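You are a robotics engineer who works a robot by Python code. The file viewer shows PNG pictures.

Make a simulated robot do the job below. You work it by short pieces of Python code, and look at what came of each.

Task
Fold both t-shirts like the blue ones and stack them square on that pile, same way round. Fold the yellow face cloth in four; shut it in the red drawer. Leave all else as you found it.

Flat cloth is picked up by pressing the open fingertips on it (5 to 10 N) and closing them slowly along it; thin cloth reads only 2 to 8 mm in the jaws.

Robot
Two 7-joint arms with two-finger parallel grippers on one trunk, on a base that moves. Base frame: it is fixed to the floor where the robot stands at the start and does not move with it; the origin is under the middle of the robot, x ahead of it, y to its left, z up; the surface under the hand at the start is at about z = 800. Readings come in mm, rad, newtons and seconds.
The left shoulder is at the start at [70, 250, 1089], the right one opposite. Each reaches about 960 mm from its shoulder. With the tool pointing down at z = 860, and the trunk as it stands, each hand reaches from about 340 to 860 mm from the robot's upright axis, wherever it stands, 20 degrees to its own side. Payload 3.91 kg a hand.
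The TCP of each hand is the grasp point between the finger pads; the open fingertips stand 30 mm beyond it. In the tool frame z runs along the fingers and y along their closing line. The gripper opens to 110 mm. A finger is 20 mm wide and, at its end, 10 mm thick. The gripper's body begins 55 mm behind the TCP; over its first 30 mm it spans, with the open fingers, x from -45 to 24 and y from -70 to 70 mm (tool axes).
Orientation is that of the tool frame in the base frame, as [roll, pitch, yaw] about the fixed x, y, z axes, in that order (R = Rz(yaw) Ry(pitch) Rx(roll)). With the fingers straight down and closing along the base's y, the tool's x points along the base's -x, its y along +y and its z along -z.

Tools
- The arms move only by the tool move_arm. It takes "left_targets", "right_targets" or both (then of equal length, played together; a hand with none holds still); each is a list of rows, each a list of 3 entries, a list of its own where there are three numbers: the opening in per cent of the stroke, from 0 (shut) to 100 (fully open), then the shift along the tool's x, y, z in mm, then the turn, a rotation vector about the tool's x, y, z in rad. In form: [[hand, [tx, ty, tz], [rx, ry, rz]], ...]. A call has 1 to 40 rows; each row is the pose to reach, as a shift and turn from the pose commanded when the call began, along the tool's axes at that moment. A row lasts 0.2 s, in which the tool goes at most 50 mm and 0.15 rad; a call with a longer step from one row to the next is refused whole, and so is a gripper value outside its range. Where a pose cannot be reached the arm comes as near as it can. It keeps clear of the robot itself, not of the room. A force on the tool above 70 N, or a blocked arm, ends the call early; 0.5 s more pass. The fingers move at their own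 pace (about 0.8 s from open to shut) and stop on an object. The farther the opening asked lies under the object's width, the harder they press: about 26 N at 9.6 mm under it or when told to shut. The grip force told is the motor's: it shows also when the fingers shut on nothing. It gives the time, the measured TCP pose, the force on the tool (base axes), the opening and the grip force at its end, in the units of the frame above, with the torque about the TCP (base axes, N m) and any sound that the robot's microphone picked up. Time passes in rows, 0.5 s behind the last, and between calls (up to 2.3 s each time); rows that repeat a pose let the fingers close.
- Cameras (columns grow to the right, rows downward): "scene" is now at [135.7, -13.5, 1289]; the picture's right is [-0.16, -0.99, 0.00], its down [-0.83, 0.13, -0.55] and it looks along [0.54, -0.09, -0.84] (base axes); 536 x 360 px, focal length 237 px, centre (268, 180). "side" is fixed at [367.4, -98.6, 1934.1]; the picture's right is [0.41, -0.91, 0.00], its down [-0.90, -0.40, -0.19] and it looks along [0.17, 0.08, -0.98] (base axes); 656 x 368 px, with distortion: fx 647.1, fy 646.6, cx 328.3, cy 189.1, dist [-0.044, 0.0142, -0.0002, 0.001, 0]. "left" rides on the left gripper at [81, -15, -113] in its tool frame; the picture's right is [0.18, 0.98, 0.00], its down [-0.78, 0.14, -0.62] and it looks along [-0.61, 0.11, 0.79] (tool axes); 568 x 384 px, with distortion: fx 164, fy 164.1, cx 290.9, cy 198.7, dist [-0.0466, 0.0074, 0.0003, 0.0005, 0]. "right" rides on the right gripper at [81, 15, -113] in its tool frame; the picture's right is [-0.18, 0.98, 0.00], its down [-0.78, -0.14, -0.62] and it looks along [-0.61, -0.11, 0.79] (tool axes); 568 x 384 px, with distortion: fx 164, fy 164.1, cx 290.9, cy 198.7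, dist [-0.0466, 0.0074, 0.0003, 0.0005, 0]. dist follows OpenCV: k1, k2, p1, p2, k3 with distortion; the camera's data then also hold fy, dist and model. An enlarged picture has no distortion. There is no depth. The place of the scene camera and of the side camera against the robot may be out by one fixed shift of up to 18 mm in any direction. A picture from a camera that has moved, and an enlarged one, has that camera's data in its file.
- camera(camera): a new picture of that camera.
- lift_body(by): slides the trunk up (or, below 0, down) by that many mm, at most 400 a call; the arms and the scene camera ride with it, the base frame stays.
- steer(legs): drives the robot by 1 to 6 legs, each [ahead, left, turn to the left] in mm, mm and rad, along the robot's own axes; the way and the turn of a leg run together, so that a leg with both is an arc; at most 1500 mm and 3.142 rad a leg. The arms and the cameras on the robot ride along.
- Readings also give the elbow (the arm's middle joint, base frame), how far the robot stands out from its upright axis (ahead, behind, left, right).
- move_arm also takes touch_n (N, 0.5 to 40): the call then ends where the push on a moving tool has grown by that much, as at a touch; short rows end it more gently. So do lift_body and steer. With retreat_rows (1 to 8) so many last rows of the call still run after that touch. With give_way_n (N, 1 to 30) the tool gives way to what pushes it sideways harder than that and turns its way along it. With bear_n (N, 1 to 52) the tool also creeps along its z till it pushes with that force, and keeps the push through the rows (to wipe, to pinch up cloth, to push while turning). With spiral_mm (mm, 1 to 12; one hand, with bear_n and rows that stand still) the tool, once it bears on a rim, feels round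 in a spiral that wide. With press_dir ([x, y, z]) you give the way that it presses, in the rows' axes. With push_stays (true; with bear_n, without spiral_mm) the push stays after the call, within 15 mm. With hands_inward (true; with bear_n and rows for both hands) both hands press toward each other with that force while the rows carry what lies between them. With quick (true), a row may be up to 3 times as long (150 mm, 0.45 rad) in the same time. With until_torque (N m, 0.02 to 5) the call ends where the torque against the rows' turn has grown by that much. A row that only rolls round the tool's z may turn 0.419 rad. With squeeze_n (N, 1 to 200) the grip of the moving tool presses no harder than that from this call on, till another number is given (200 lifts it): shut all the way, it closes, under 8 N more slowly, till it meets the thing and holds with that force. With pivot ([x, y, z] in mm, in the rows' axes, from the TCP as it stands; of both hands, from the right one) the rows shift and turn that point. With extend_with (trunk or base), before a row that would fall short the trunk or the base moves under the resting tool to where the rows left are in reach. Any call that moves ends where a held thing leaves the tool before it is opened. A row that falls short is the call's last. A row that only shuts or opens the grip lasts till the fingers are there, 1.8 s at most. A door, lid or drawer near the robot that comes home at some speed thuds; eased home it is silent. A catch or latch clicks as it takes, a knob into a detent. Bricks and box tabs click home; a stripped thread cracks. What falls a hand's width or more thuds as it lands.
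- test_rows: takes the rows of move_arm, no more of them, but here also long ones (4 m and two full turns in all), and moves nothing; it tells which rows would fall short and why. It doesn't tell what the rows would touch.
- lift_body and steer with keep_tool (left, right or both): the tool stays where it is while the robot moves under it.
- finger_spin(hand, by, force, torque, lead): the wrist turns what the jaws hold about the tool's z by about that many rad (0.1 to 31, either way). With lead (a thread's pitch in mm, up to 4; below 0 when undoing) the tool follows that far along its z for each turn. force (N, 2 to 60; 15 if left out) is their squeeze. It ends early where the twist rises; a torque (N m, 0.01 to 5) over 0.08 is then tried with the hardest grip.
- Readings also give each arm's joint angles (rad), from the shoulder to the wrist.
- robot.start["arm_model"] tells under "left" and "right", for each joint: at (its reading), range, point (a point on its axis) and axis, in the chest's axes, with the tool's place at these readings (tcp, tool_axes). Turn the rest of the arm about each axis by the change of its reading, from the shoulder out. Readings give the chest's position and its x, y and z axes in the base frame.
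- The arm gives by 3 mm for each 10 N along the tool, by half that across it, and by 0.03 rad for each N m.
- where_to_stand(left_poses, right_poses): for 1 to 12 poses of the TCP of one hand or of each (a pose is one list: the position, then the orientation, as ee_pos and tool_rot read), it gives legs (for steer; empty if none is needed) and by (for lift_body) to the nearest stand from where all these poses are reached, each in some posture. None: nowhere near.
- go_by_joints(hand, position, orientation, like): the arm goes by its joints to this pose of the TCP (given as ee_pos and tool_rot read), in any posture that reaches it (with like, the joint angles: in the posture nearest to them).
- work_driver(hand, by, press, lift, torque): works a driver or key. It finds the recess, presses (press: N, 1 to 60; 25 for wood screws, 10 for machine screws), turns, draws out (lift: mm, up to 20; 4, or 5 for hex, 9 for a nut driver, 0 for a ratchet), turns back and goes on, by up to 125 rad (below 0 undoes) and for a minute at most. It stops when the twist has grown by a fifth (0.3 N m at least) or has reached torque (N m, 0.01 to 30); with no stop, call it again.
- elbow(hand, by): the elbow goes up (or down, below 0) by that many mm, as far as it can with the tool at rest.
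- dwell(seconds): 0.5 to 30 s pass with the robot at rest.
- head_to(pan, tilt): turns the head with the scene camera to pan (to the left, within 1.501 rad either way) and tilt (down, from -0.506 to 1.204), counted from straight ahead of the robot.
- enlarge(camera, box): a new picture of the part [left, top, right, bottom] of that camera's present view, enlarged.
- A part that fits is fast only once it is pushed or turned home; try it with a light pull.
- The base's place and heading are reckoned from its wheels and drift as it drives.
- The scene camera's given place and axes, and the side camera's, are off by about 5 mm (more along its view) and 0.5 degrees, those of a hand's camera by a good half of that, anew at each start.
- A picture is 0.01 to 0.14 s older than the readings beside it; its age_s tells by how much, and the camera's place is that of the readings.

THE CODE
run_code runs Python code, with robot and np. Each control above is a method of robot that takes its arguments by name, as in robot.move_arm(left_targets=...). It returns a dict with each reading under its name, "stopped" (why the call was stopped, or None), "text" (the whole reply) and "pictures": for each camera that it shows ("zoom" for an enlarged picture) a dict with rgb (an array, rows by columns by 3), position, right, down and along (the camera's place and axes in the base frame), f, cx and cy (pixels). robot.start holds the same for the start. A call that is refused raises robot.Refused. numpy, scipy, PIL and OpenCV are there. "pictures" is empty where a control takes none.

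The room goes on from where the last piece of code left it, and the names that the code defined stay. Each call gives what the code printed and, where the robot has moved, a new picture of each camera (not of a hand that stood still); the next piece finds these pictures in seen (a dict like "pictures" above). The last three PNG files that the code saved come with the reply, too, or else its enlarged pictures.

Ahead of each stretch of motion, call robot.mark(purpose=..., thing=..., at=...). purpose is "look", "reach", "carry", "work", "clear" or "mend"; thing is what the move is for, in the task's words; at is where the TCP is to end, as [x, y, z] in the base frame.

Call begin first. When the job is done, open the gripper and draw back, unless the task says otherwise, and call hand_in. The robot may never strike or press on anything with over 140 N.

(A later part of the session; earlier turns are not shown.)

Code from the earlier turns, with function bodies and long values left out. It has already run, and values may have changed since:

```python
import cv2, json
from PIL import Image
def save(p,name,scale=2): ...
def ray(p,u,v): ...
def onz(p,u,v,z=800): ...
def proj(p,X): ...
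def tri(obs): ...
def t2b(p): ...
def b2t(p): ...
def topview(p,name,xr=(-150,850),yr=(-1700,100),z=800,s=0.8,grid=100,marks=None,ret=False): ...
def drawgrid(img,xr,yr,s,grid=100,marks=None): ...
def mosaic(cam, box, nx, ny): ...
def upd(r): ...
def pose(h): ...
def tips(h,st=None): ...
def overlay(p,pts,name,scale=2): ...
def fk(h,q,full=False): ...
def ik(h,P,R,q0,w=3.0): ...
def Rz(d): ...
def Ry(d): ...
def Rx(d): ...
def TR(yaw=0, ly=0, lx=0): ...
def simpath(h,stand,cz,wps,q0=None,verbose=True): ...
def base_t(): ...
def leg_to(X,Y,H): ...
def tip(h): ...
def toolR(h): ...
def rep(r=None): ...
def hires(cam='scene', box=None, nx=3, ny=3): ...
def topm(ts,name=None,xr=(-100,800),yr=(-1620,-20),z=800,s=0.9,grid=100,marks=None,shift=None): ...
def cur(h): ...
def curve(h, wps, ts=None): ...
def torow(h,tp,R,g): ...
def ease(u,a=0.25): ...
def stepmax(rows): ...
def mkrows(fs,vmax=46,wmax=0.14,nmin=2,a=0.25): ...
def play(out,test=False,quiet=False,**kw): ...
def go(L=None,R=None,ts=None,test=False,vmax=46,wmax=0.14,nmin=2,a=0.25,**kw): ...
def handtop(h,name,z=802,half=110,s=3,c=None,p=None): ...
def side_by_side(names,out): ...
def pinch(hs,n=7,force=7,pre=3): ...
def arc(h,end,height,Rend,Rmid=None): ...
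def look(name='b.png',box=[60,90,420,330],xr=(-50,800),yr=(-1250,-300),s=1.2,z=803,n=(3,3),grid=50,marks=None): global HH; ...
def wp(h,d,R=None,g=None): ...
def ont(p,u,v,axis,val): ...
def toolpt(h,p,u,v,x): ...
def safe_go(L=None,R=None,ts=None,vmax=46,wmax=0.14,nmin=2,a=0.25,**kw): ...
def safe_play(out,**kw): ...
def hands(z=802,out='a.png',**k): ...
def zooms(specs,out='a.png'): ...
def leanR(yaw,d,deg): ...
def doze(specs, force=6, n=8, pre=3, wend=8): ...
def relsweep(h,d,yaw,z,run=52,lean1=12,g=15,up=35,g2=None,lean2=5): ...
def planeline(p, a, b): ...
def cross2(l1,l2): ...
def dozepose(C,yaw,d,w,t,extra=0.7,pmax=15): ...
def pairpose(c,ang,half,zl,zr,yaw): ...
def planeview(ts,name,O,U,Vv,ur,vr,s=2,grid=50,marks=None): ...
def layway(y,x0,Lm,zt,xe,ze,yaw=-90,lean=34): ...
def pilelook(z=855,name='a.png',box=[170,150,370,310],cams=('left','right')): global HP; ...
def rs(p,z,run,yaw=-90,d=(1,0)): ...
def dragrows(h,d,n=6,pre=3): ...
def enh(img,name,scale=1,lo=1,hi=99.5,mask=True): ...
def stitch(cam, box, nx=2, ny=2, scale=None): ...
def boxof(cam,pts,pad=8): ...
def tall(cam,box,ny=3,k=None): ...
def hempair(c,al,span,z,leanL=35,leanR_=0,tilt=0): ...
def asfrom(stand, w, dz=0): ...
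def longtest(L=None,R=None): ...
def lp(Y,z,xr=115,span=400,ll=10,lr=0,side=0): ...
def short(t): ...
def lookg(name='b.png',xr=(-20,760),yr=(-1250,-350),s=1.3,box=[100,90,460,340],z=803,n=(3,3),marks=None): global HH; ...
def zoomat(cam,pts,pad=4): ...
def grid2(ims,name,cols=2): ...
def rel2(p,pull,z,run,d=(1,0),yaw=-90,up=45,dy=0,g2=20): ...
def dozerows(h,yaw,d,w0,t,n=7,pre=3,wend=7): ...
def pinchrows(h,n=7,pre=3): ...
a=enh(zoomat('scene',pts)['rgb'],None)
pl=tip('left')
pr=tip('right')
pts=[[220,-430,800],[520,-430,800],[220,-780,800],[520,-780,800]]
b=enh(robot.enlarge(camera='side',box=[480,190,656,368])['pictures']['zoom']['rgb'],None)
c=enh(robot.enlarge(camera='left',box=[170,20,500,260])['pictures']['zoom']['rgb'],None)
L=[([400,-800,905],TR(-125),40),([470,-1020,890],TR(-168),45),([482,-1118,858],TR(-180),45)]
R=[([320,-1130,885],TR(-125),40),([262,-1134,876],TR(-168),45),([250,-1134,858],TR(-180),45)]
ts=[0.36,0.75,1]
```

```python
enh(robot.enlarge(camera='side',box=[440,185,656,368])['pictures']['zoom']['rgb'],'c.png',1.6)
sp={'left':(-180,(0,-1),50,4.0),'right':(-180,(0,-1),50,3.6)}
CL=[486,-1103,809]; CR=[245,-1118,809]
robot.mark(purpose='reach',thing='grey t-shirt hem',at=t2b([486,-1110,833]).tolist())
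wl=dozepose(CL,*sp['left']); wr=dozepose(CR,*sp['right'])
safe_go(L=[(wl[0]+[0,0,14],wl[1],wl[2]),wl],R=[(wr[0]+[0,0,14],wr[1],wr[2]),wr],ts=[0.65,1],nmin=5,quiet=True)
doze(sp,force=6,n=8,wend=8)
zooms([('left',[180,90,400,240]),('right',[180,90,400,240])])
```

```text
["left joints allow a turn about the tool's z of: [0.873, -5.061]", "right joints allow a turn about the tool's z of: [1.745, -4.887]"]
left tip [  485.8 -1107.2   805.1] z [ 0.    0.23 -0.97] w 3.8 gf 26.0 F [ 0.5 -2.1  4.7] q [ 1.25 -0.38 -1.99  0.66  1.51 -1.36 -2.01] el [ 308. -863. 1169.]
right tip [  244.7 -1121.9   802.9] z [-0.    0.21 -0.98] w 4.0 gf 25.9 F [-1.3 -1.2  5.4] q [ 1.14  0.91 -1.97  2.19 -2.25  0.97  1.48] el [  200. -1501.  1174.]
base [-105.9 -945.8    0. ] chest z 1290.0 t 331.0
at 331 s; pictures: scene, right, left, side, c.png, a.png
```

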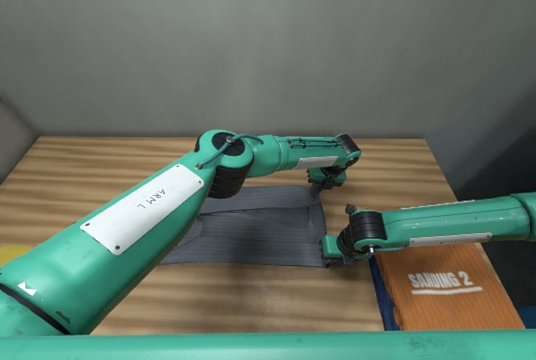

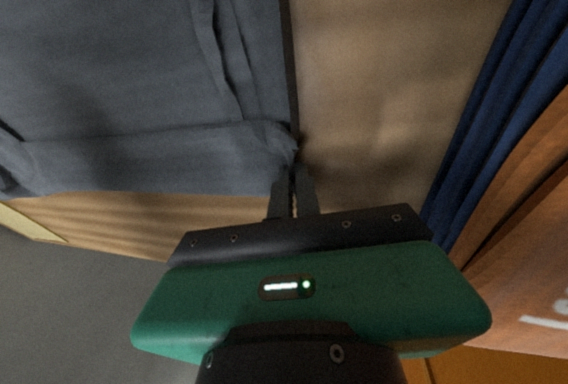

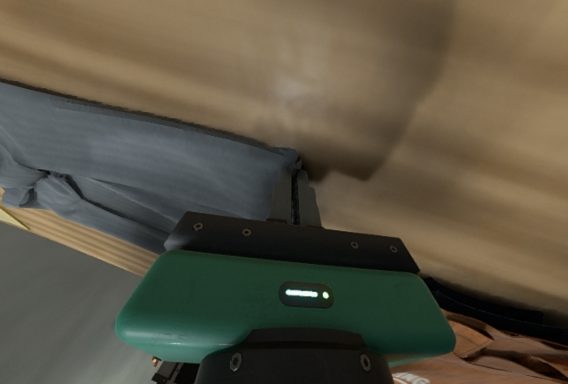

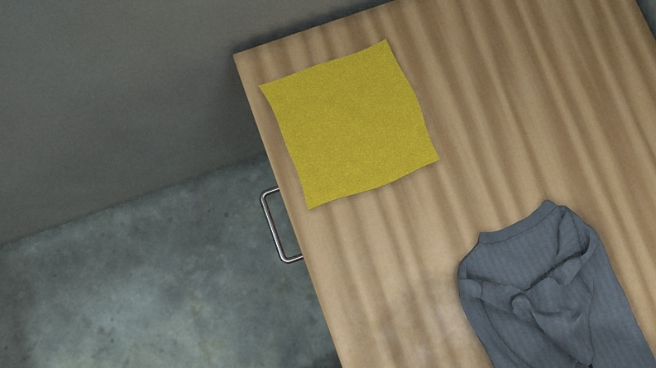

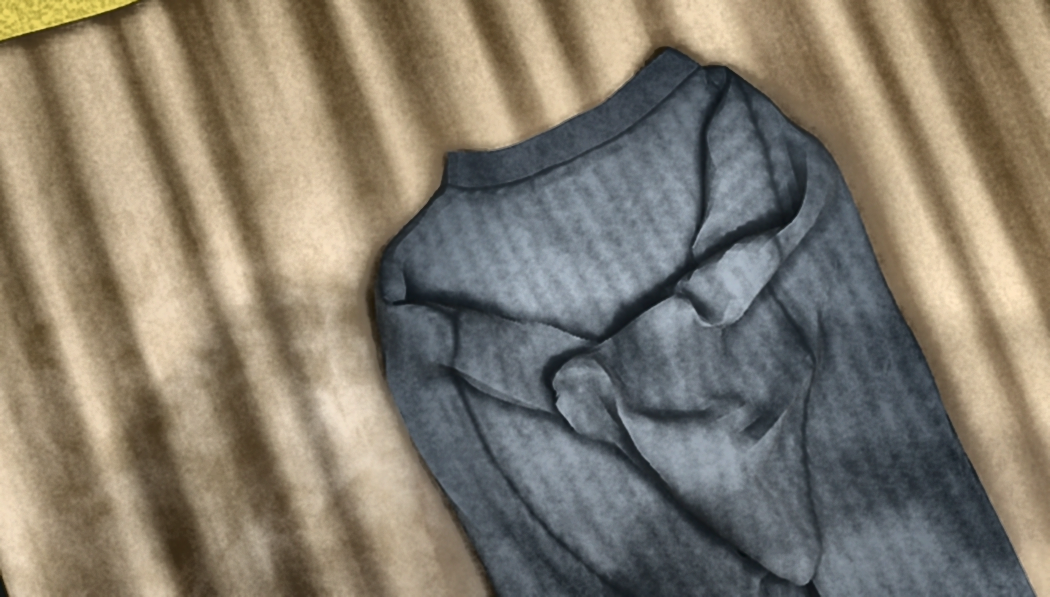

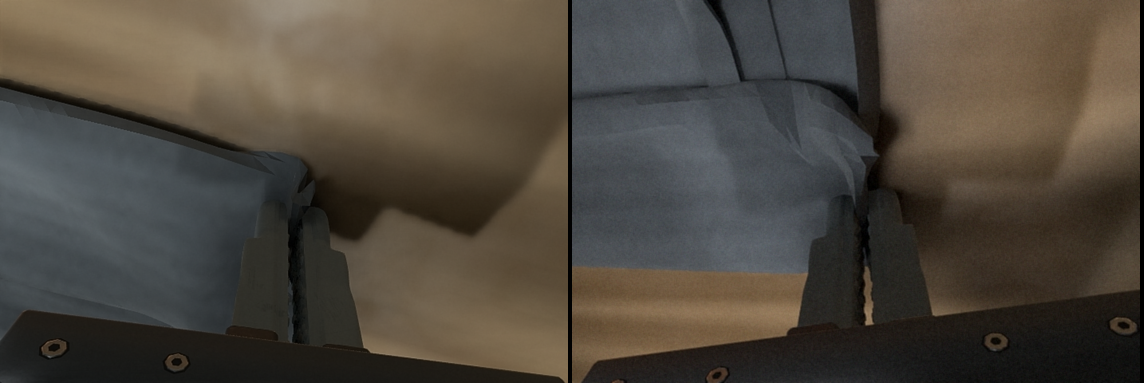

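```python
st2=(-108,-612,0)
L3=[([486,-630,958],TR(-180),0),([486,-590,905],leanR(-180,(0,1),15),0),([486,-562,826],leanR(-180,(0,1),34),0),([486,-490,815],leanR(-180,(0,1),12),0)]
R3=[([245,-640,958],TR(-180),0),([245,-592,905],leanR(-180,(0,1),15),0),([245,-558,826],leanR(-180,(0,1),34),0),([245,-490,815],leanR(-180,(0,1),12),0)]
L=[([486,-1090,835],leanR(-180,(0,-1),11),0),([486,-1035,905],leanR(-180,(0,-1),5),0),([486,-964,958],TR(-180),0)]
R=[([245,-1104,833],leanR(-180,(0,-1),10),0),([245,-1048,905],leanR(-180,(0,-1),5),0),([245,-974,958],TR(-180),0)]
print(longtest(L+[asfrom(st2,w) for w in L3],R+[asfrom(st2,w) for w in R3]))
robot.mark(purpose='work',thing='grey t-shirt half fold',at=t2b([486,-545,851]).tolist())
safe_go(L=L,R=R,ts=[0.2,0.6,1],nmin=11,a=0.25)
save(robot.enlarge(camera='scene',box=[120,120,400,300])['pictures']['zoom'],'a.png',1.6)
```

```text
every row is in reach
["left joints allow a turn about the tool's z of: [1.047, -4.887]", "right joints allow a turn about the tool's z of: [1.222, -4.887]"]
left tip [ 486.4 -963.2  956.7] z [-0.    0.01 -1.  ] w 3.6 gf 25.6 F [-0.2 -0.1  0.6] q [ 1.55  0.22 -1.83  1.5   1.57 -1.31 -1.86] el [ 359. -628. 1277.]
right tip [ 245.  -973.5  955.8] z [ 0.  0. -1.] w 3.8 gf 26.3 F [-0.1  0.3 -0.1] q [ 1.37  0.39 -1.74  2.25 -1.88  1.5   1.89] el [  336. -1331.  1211.]
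base [-105.9 -945.8    0. ] chest z 1288.6 t 333.7
at 334 s; pictures: scene, right, left, side, a.png
```

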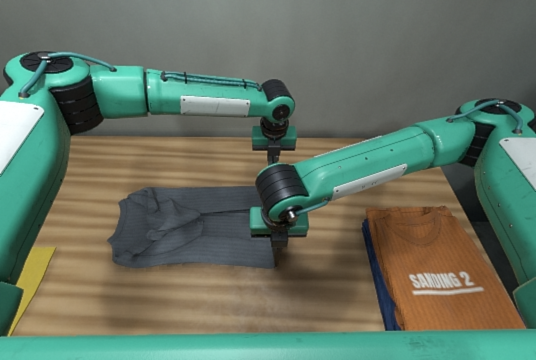

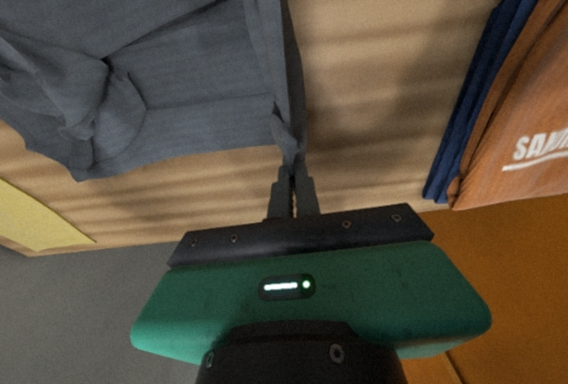

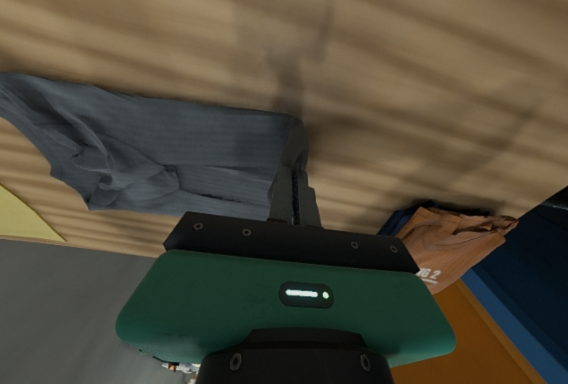

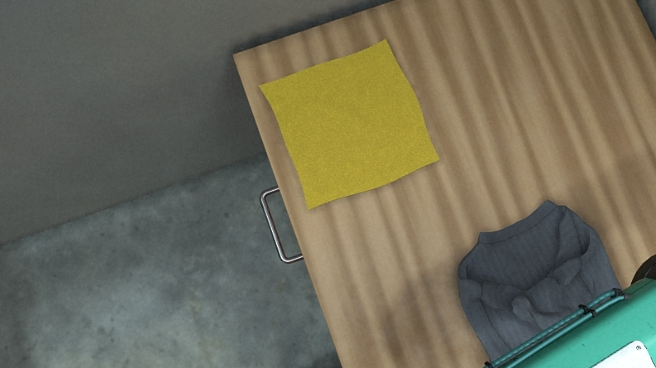

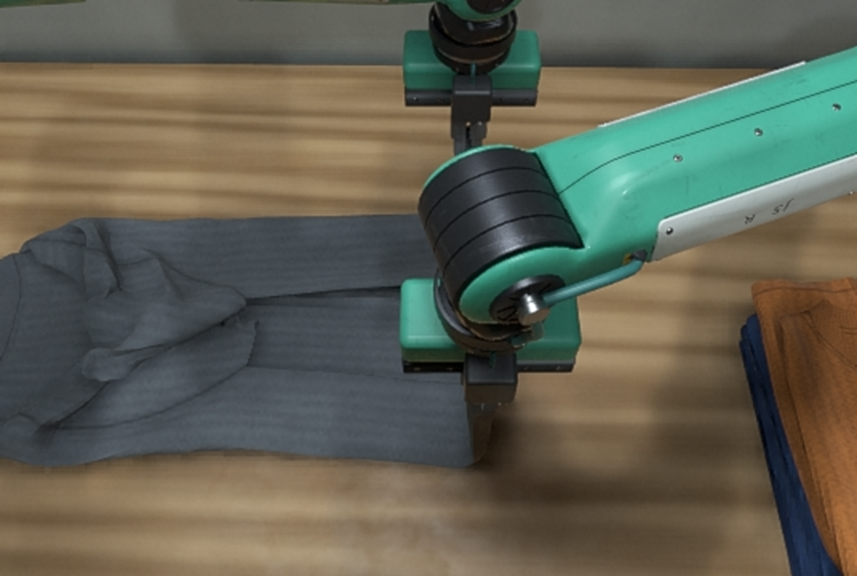

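```python
r=robot.steer(legs=[leg_to(-108,-612,0)]); upd(r); print(r.get('stopped'),base_t(),tip('left').round(),tip('right').round())
safe_go(L=[([487,-592,905],leanR(-180,(0,1),15),0),([487,-566,830],leanR(-180,(0,1),33),0)],R=[([246,-594,905],leanR(-180,(0,1),15),0),([246,-562,828],leanR(-180,(0,1),33),0)],ts=[0.45,1],nmin=9,a=0.25)
lookg('b.png',xr=(100,640),yr=(-950,-380),s=1.7,box=[140,130,420,310],z=812)
k=dict(xr=(160,560),yr=(-700,-400),z=808,s=2.2)
ims=[drawgrid(enh(topm(mosaic(h,[80,20,500,290],2,2),None,**k),None),k['xr'],k['yr'],k['s'],20) for h in('left','right')]
Image.fromarray(np.hstack(ims)).save('a.png')
```

```text
None [-1.09730896e+02 -6.13870940e+02  2.92559508e-01] [ 486. -626.  957.] [ 245. -638.  956.]
["left joints allow a turn about the tool's z of: [0.524, -5.934]", "right joints allow a turn about the tool's z of: [1.222, -4.887]"]
left tip [ 487.1 -567.8  829.6] z [-0.   -0.54 -0.84] w 3.6 gf 25.5 F [ 0.1 -0.1  1.1] q [ 1.17  0.56 -1.69  1.49  1.66 -0.78 -2.38] el [ 283. -167. 1149.]
right tip [ 246.8 -562.9  828.6] z [ 0.   -0.54 -0.84] w 3.6 gf 25.9 F [ 0.4  0.1 -0.6] q [ 1.22 -0.16 -1.99  1.58 -1.78  1.78  1.88] el [ 331. -781. 1145.]
base [-1.098e+02 -6.139e+02  3.000e-01] chest z 1287.8 t 339.7
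at 340 s; pictures: scene, right, left, side, b.png, a.png
```

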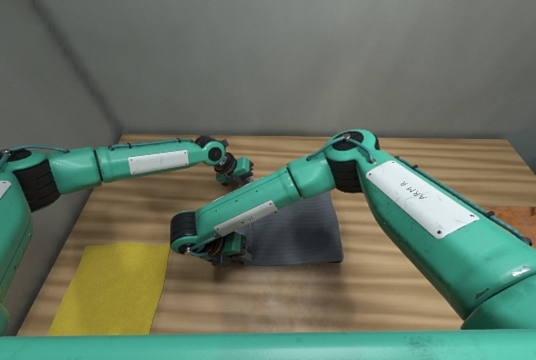

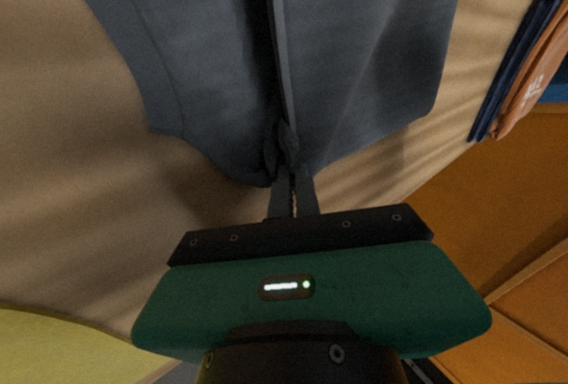

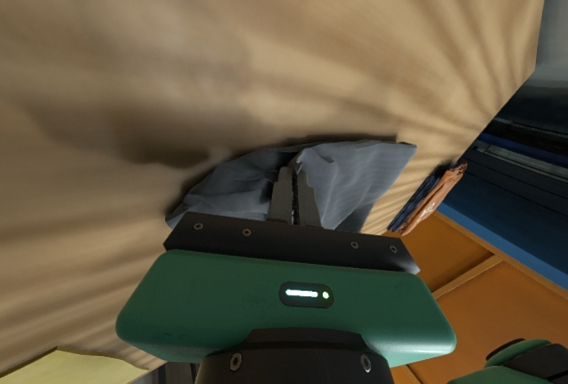

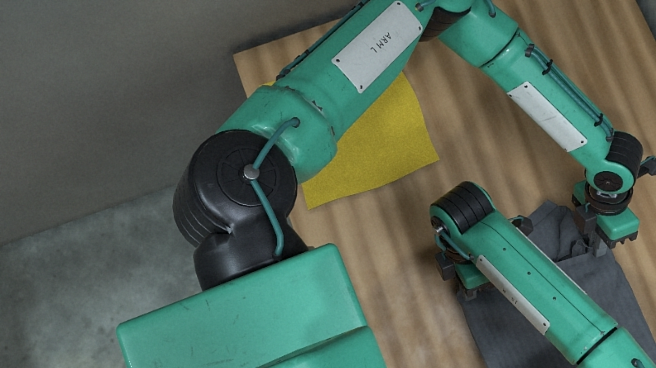

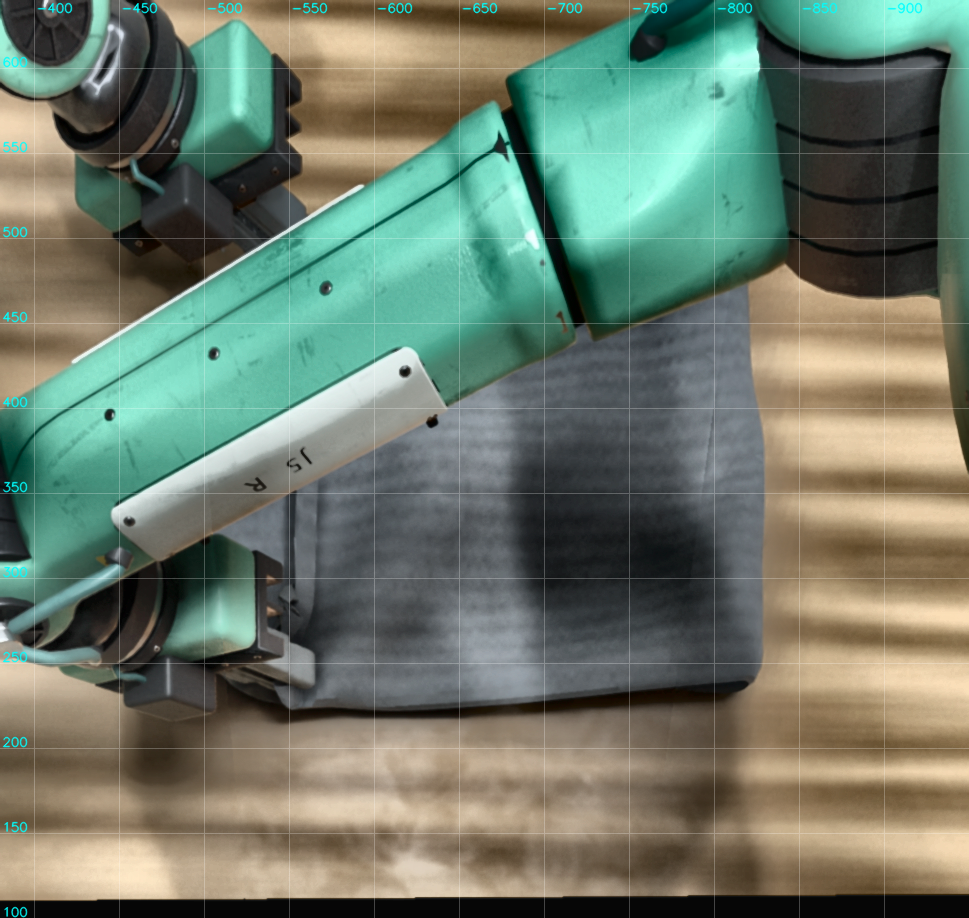

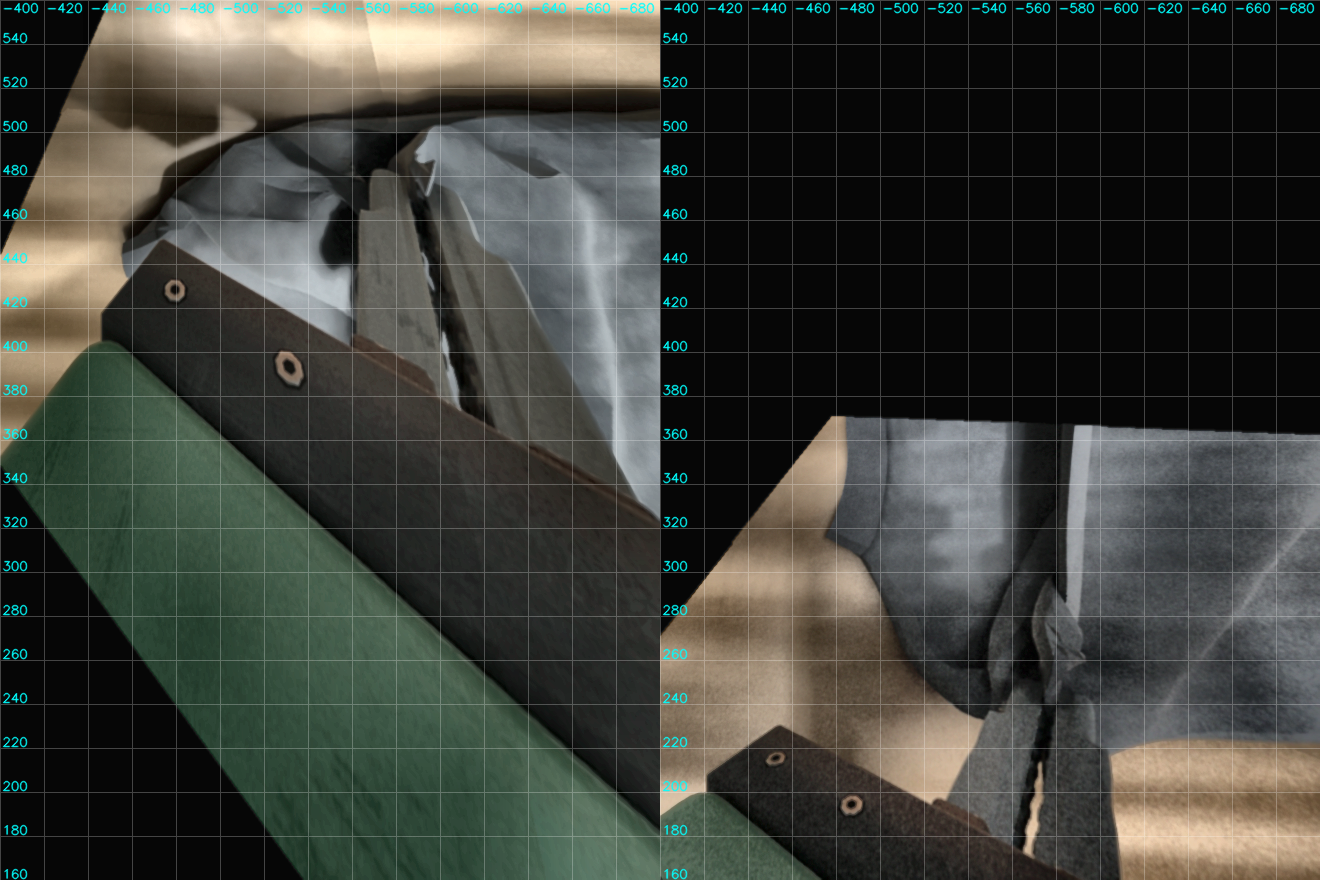

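```python
def rel3(p,pull,z,run,d=(0,1),yaw=-180,up=50,side=(0,0),g2=30):
    d3=np.array([d[0],d[1],0.]); P=lambda a,zz,k=0: np.array([p[0]+side[0]*k,p[1]+side[1]*k,zz])+d3*a
    return [(P(pull,z+8),leanR(yaw,d,30),0),(P(pull+3,z+4),leanR(yaw,d,23),16),(P(pull+13,z+1),leanR(yaw,d,13),16),(P(pull+run,z-1),leanR(yaw,d,12),16),(P(pull+run+10,z+up,1),leanR(yaw,d,3),g2)]
L=rel3(tip('left'),26,815,52,side=(-8,0)); R=rel3(tip('right'),24,814,52,side=(8,0))
robot.mark(purpose='clear',thing='grey t-shirt half fold',at=t2b([479,-480,895]).tolist())
safe_go(L=L,R=R,ts=[0.22,0.38,0.52,0.76,1],nmin=15,a=0.12)
lookg('b.png',xr=(100,640),yr=(-950,-380),s=1.7,box=[140,130,420,310],z=812)
k=dict(xr=(160,560),yr=(-700,-400),z=808,s=2.2)
ims=[drawgrid(enh(topm(mosaic(h,[80,20,500,290],2,2),None,**k),None),k['xr'],k['yr'],k['s'],20) for h in('left','right')]
Image.fromarray(np.hstack(ims)).save('a.png')
```

```text
["left joints allow a turn about the tool's z of: [0.873, -5.061]", "right joints allow a turn about the tool's z of: [1.571, -4.887]"]
left tip [ 478.1 -478.9  864.2] z [ 0.   -0.06 -1.  ] w 33.6 gf 0.1 F [ 0.  -0.3  0.7] q [ 1.43  0.55 -1.9   1.63  1.44 -1.13 -2.02] el [ 309. -170. 1232.]
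right tip [ 254.1 -476.8  863.3] z [-0.   -0.06 -1.  ] w 34.0 gf 0.0 F [ 0.1  0.1 -0.1] q [ 1.23 -0.06 -1.82  1.73 -1.93  1.47  1.87] el [ 340. -819. 1151.]
base [-1.098e+02 -6.139e+02  3.000e-01] chest z 1288.3 t 343.3
at 343 s; pictures: scene, right, left, side, b.png, a.png
```

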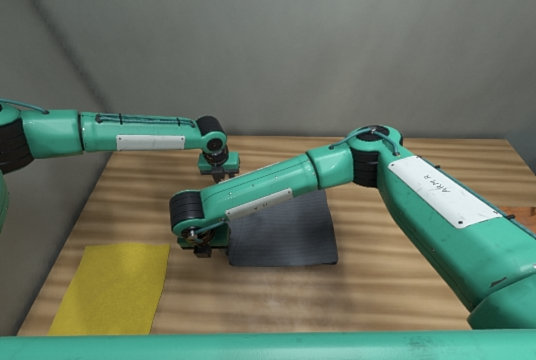

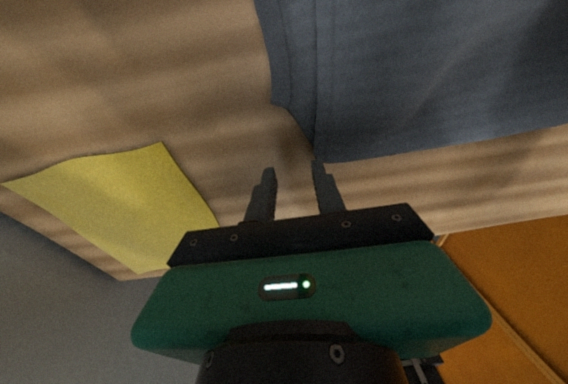

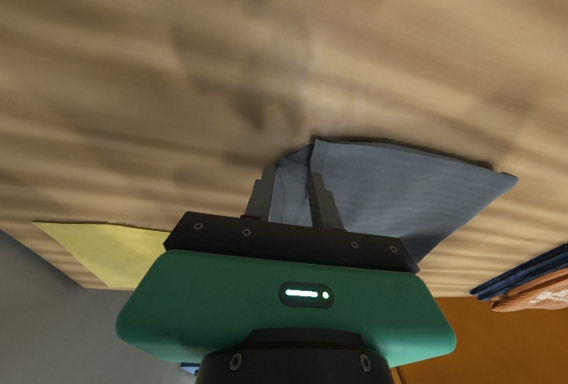

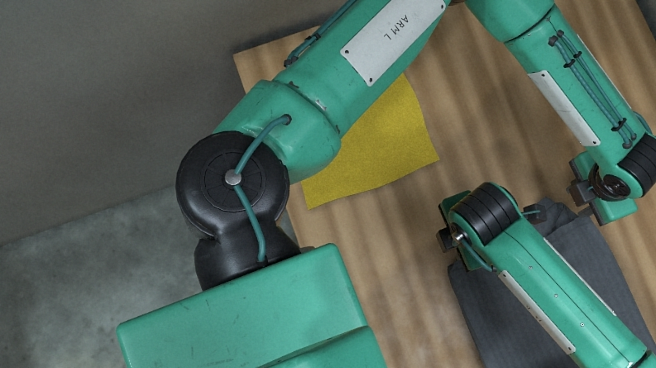

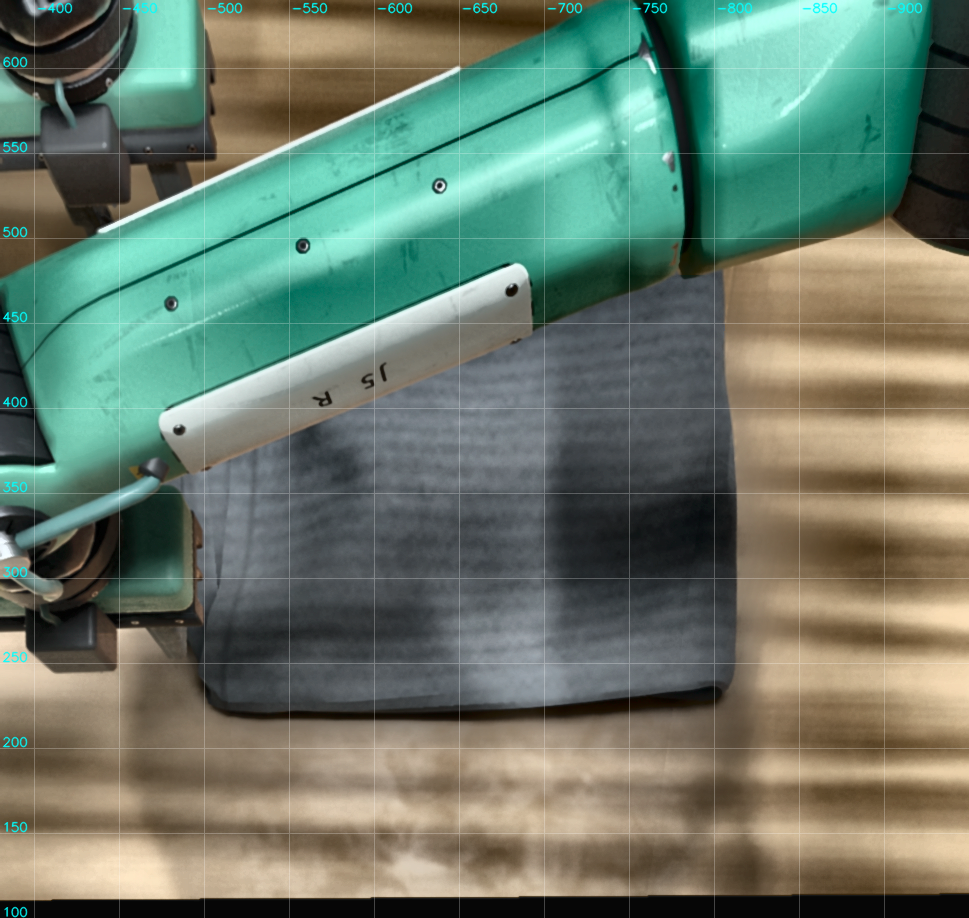

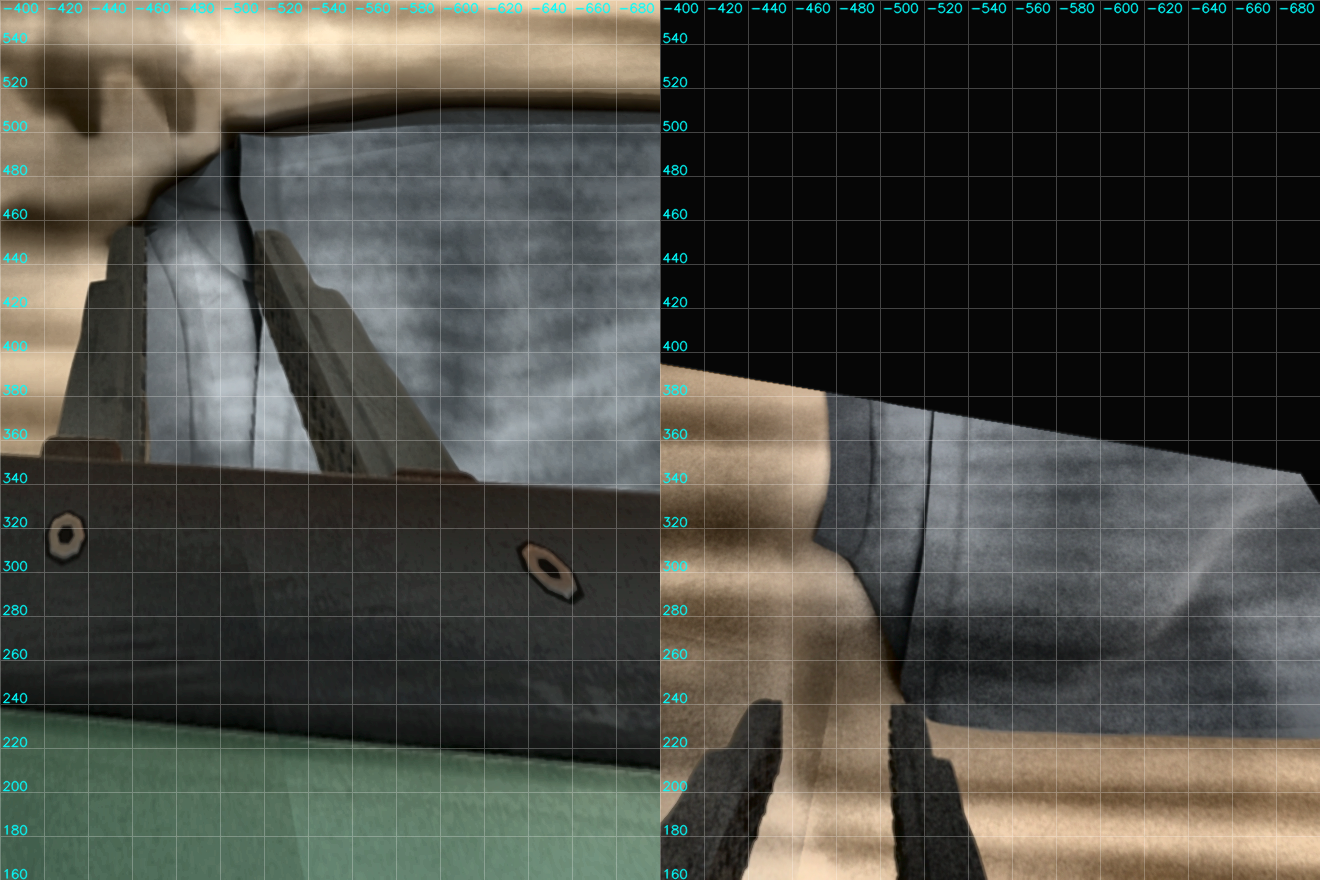

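```python
sp={'left':(-180,(0,1),92,11),'right':(-180,(0,1),70,11)}
CL=[482,-558,820]; CR=[257,-561,820]
robot.mark(purpose='reach',thing='folded grey t-shirt',at=t2b([482,-548,840]).tolist())
wl=dozepose(CL,*sp['left']); wr=dozepose(CR,*sp['right'])
safe_go(L=[(wl[0]+[0,2,28],wl[1],wl[2]),wl],R=[(wr[0]+[0,2,28],wr[1],wr[2]),wr],ts=[0.6,1],nmin=7,quiet=True)
doze(sp,force=8,n=11,wend=14)
zooms([('left',[160,70,420,250]),('right',[160,70,420,250])])
```

```text
["left joints allow a turn about the tool's z of: [0.873, -5.236]", "right joints allow a turn about the tool's z of: [1.571, -4.887]"]
left tip [ 482.5 -554.   809.2] z [ 0.   -0.27 -0.96] w 8.8 gf 10.6 F [0.2 0.5 7.9] q [ 1.26  0.46 -1.81  1.48  1.44 -0.94 -2.11] el [ 310. -202. 1171.]
right tip [ 257.2 -555.7  806.3] z [-0.   -0.26 -0.97] w 8.4 gf 22.3 F [-0.   1.8  7.7] q [ 1.19  0.   -1.94  1.71 -1.94  1.53  1.84] el [ 336. -845. 1134.]
base [-1.098e+02 -6.139e+02  3.000e-01] chest z 1288.4 t 353.3
at 353 s; pictures: scene, right, left, side, a.png
```

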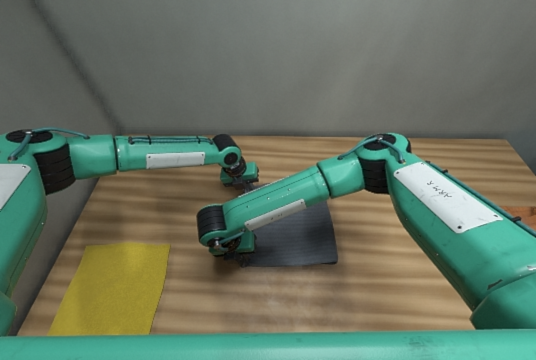

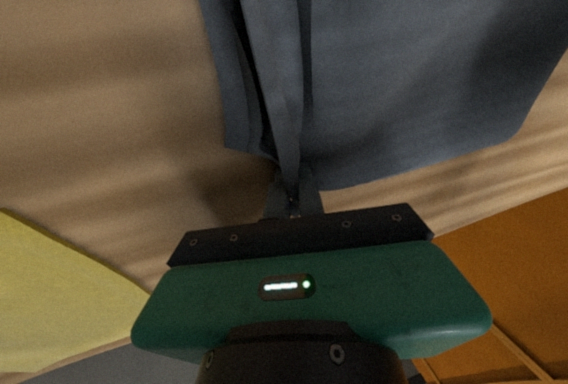

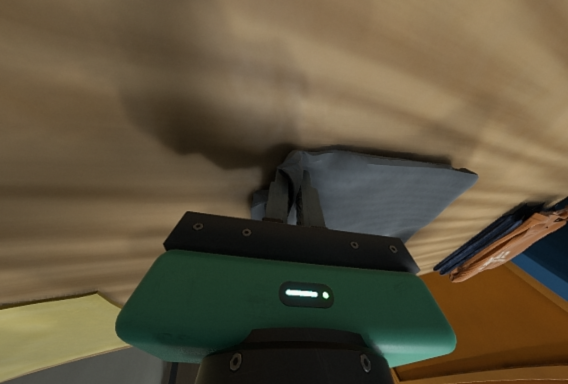

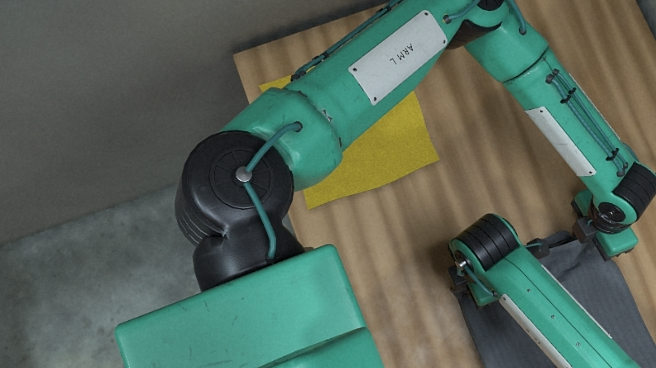

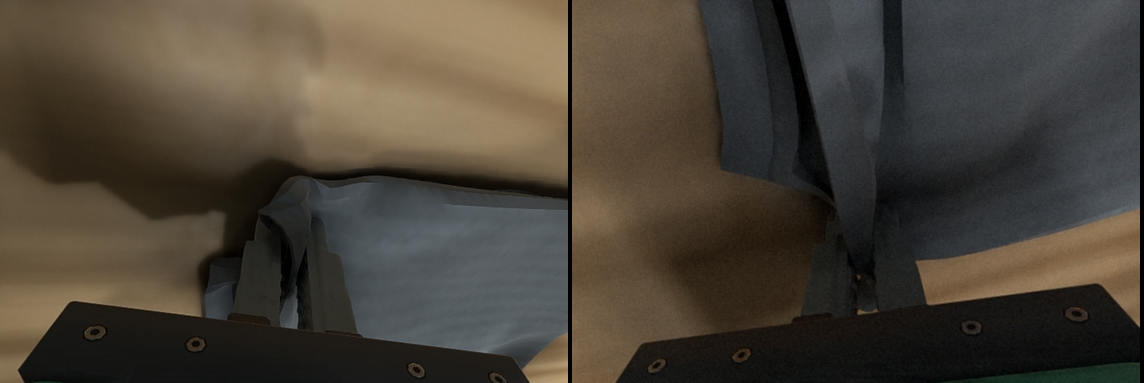

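```python
robot.mark(purpose='carry',thing='folded grey t-shirt',at=t2b([330,-1380,900]).tolist())
safe_go(L=[([482,-560,838],leanR(-180,(0,1),12),0),([482,-582,882],leanR(-180,(0,1),6),0)],R=[([257,-562,836],leanR(-180,(0,1),12),0),([257,-584,882],leanR(-180,(0,1),6),0)],nmin=7)
ims=[enh(robot.enlarge(camera=c,box=b)['pictures']['zoom']['rgb'],None) for c,b in[('left',[160,70,420,250]),('right',[160,40,440,250]),('scene',[190,170,350,280]),('side',[430,170,656,368])]]
grid2([cv2.resize(x,None,fx=1.25,fy=1.25,interpolation=cv2.INTER_CUBIC) for x in ims],'a.png',2)
```

```text
["left joints allow a turn about the tool's z of: [1.047, -5.061]", "right joints allow a turn about the tool's z of: [1.396, -4.887]"]
left tip [ 482.  -582.5  878.1] z [ 0.  -0.1 -1. ] w 8.2 gf 8.8 F [-0.1 -0.1  0.2] q [ 1.4   0.36 -1.83  1.54  1.45 -1.16 -1.94] el [ 337. -239. 1219.]
right tip [ 256.6 -585.4  878.6] z [-0.   -0.11 -0.99] w 8.2 gf 20.9 F [ 0.4  0.2 -0.6] q [ 1.28  0.18 -1.84  1.98 -1.94  1.5   1.88] el [ 346. -913. 1170.]
base [-1.098e+02 -6.139e+02  3.000e-01] chest z 1288.0 t 355.7
at 356 s; pictures: scene, right, left, side, a.png
```

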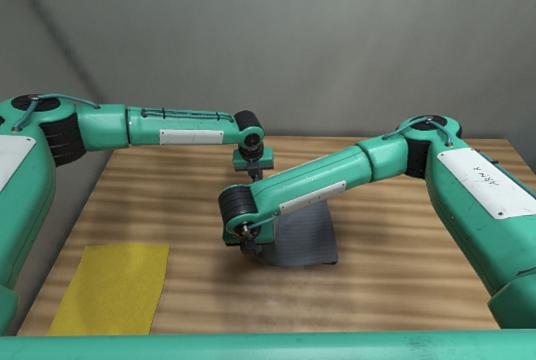

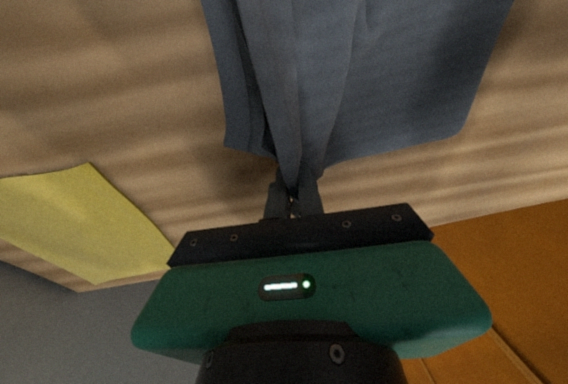

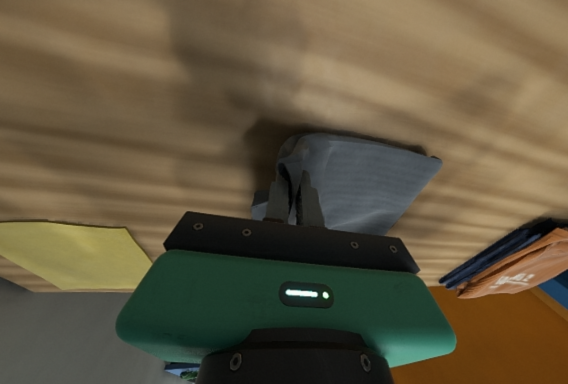

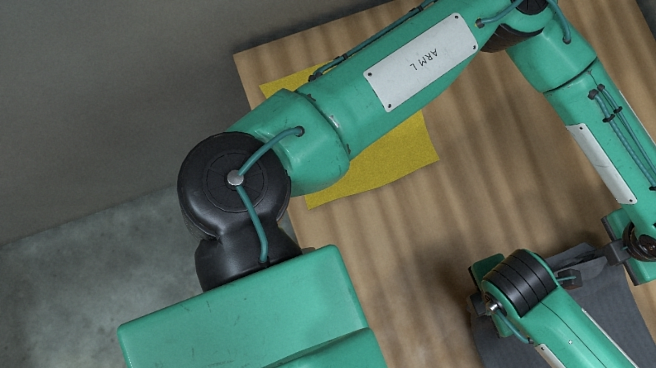

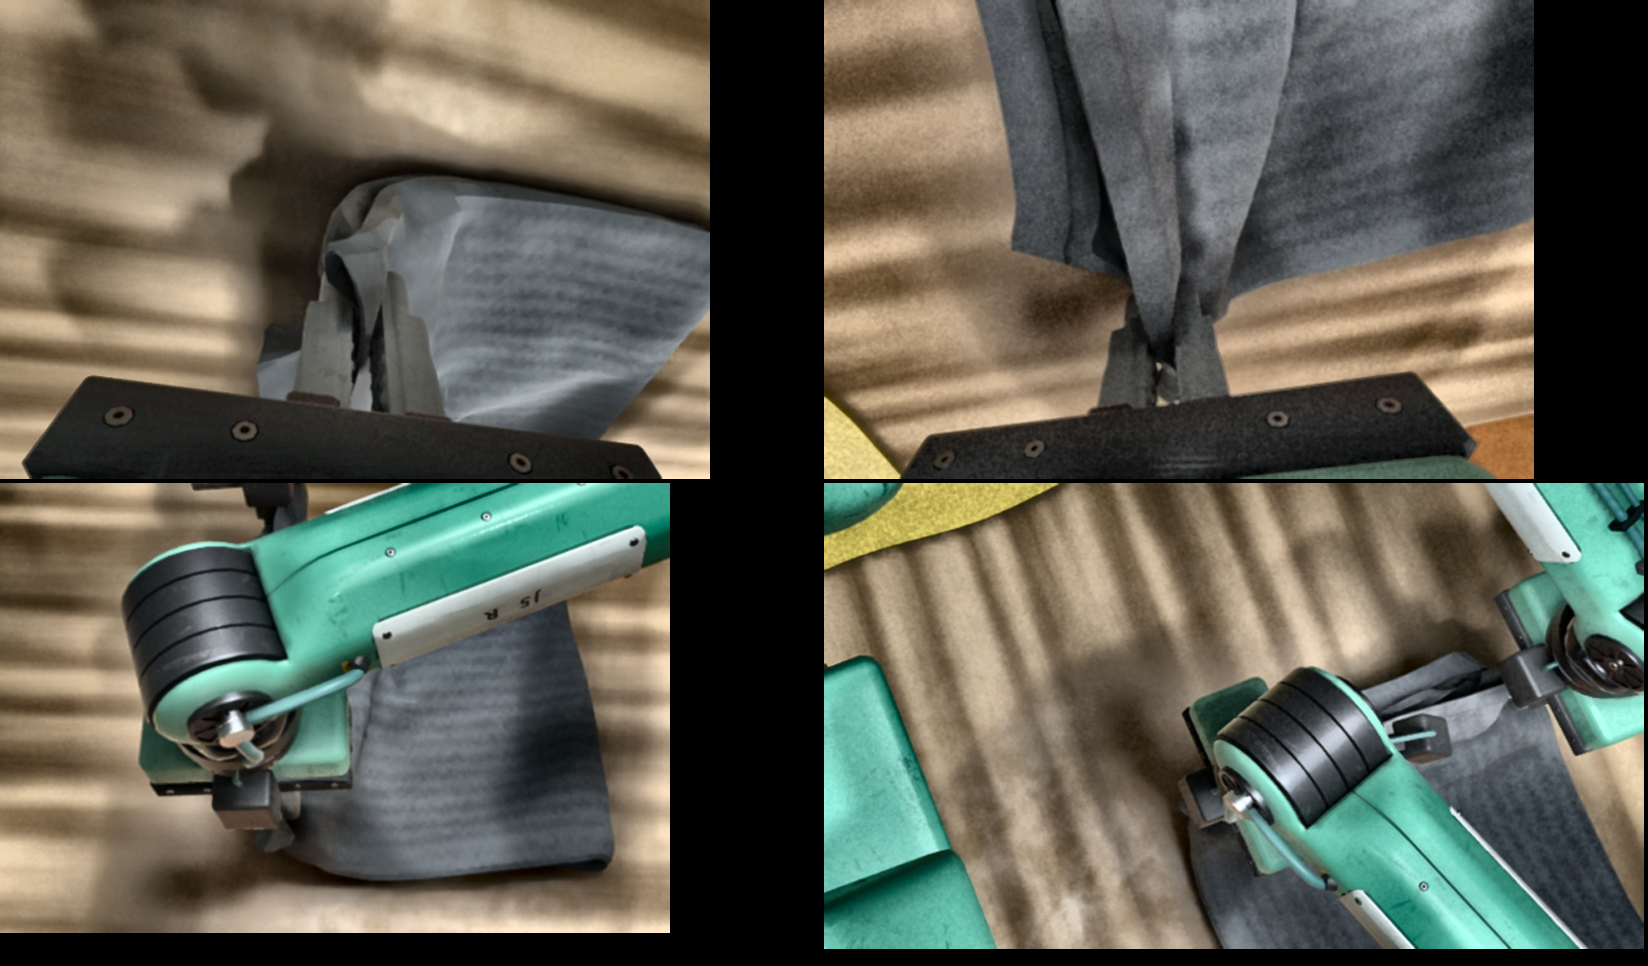

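```python
hf=112.5
b0=base_t(); st3=(-140,-925,-28)
def relc(cw,stand):   # where a point must be now so that it is at cw after the drive
    return (Rz(b0[2]-stand[2])@(np.r_[cw,0]-[stand[0],stand[1],0]))[:2]+b0[:2]
c4=relc([125,-1372],st3); a4=90-st3[2]+b0[2]; print(c4,a4)
def pp(c,ang,z): return pairpose(c,ang,hf,z,z,-180+ang)
Ws=[pp((369.5,-680),0,968),pp((368,-790),6,1085),pp((356,-845),48,1150),pp(c4,a4,1180)]
L=[w[0] for w in Ws]; R=[w[1] for w in Ws]
ts=[0.2,0.42,0.66,1]
go(L=L,R=R,ts=ts,nmin=24,a=0.15,test=True)
ql=simpath('left',b0,1289,[(w[0],w[1]) for w in L]); qr=simpath('right',b0,1289,[(w[0],w[1]) for w in R])
yc=-1381
LL=layway(yc+hf,54,262,862,318,884,lean=29); RR=layway(yc-hf,54,262,862,318,884,lean=29)
LL+=rs(LL[-1][0],872,80)[2:]; RR+=rs(RR[-1][0],872,70)[2:]
simpath('left',st3,1289,[(w[0],w[1]) for w in LL],q0=ql); simpath('right',st3,1289,[(w[0],w[1]) for w in RR],q0=qr)
print(longtest(L+[asfrom(st3,w) for w in LL],R+[asfrom(st3,w) for w in RR]))
print([j['range'] for j in robot.start['arm_model']['left']['joints']] if 'joints' in robot.start['arm_model']['left'] else list(robot.start['arm_model']['left']))
```

```text
[ 335.40864185 -881.94057139] 118.29255950758647
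every row is in reach
left [ 482. -680.  968.] err 0.0 [ 1.52  0.1  -1.77  1.36  1.56 -1.36 -1.88] elbow [ 354. -341. 1265.]
left [ 480. -778. 1085.] err 0.0 [ 1.65 -0.13 -1.66  1.14  1.69 -1.52 -1.78] elbow [ 348. -432. 1322.]
left [ 431. -761. 1150.] err 0.0 [ 1.78 -0.05 -1.63  1.35  1.8  -1.55 -0.92] elbow [ 345. -401. 1374.]
left [ 282. -783. 1180.] err 0.0 [ 2.05 -0.1  -1.71  1.68  2.04 -1.35  0.61] elbow [ 308. -420. 1471.]
right [ 257. -680.  968.] err 0.0 [ 1.41  0.52 -1.74  2.26 -1.84  1.47  1.77] elbow [  310. -1044.  1230.]
right [ 256. -802. 1085.] err 0.0 [ 1.61  0.93 -1.56  2.44 -1.52  1.58  1.41] elbow [  215. -1170.  1300.]
right [ 281. -929. 1150.] err 0.0 [ 1.69  1.28 -1.43  2.34 -1.37  1.73  0.24] elbow [   91. -1241.  1308.]
right [ 389. -981. 1180.] err 0.0 [ 1.68  1.19 -1.4   1.97 -1.42  1.8  -1.26] elbow [  125. -1226.  1312.]
left [   46. -1268.  1146.] err 0.0 [ 2.05 -0.25 -1.71  1.7   2.02 -1.28  0.77] elbow [ 281. -999. 1465.]
left [   56. -1268.  1110.] err 0.0 [ 1.99 -0.24 -1.77  1.71  1.98 -1.22  0.75] elbow [  294. -1001.  1442.]
left [  154. -1268.  1058.] err 0.0 [ 1.82 -0.07 -1.86  1.64  1.96 -1.18  0.5 ] elbow [ 355. -957. 1385.]
left [  253. -1268.   977.] err 0.0 [ 1.59  0.06 -1.88  1.39  2.01 -1.21  0.12] elbow [ 391. -920. 1292.]
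left [  318. -1268.   884.] err 0.0 [ 1.37  0.03 -1.86  1.01  2.08 -1.3  -0.24] elbow [ 379. -924. 1204.]
left [  332. -1268.   872.] err 0.0 [ 1.44  0.03 -1.96  1.14  1.89 -1.16 -0.06] elbow [ 382. -928. 1233.]
left [  398. -1268.   873.] err 0.0 [ 1.43  0.02 -1.95  0.96  1.9  -1.21 -0.21] elbow [ 380. -931. 1228.]
left [  410. -1268.   914.] err 0.0 [ 1.53  0.04 -1.98  1.08  1.84 -1.2  -0.1 ] elbow [ 388. -926. 1267.]
right [   46. -1494.  1146.] err 0.0 [ 1.64  1.42 -1.43  2.13 -1.44  1.75 -1.33] elbow [ -312. -1561.  1299.]
right [   56. -1494.  1110.] err 0.0 [ 1.58  1.38 -1.47  2.12 -1.5   1.7  -1.32] elbow [ -298. -1565.  1293.]
right [  154. -1494.  1058.] err 0.0 [ 1.52  1.07 -1.54  1.84 -1.56  1.71 -1.29] elbow [ -174. -1576.  1280.]
right [  253. -1494.   977.] err 0.0 [ 1.43  0.7  -1.63  1.36 -1.58  1.75 -1.39] elbow [  -35. -1539.  1245.]
right [  318. -1494.   884.] err 0.0 [ 1.31  0.34 -1.69  0.75 -1.62  1.76 -1.63] elbow [   75. -1452.  1191.]
right [  332. -1494.   872.] err 0.0 [ 1.3   0.49 -1.63  1.   -1.66  1.53 -1.53] elbow [   30. -1490.  1192.]
right [  388. -1494.   873.] err 0.0 [ 1.31  0.32 -1.62  0.71 -1.66  1.51 -1.65] elbow [   80. -1445.  1189.]
right [  400. -1494.   914.] err 0.0 [ 1.35  0.41 -1.58  0.89 -1.67  1.46 -1.57] elbow [   57. -1474.  1209.]
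every row is in reach
['at', 'range', 'point', 'axis', 'slides', 'tcp', 'tool_axes']
at 356 s; pictures: scene, side
```

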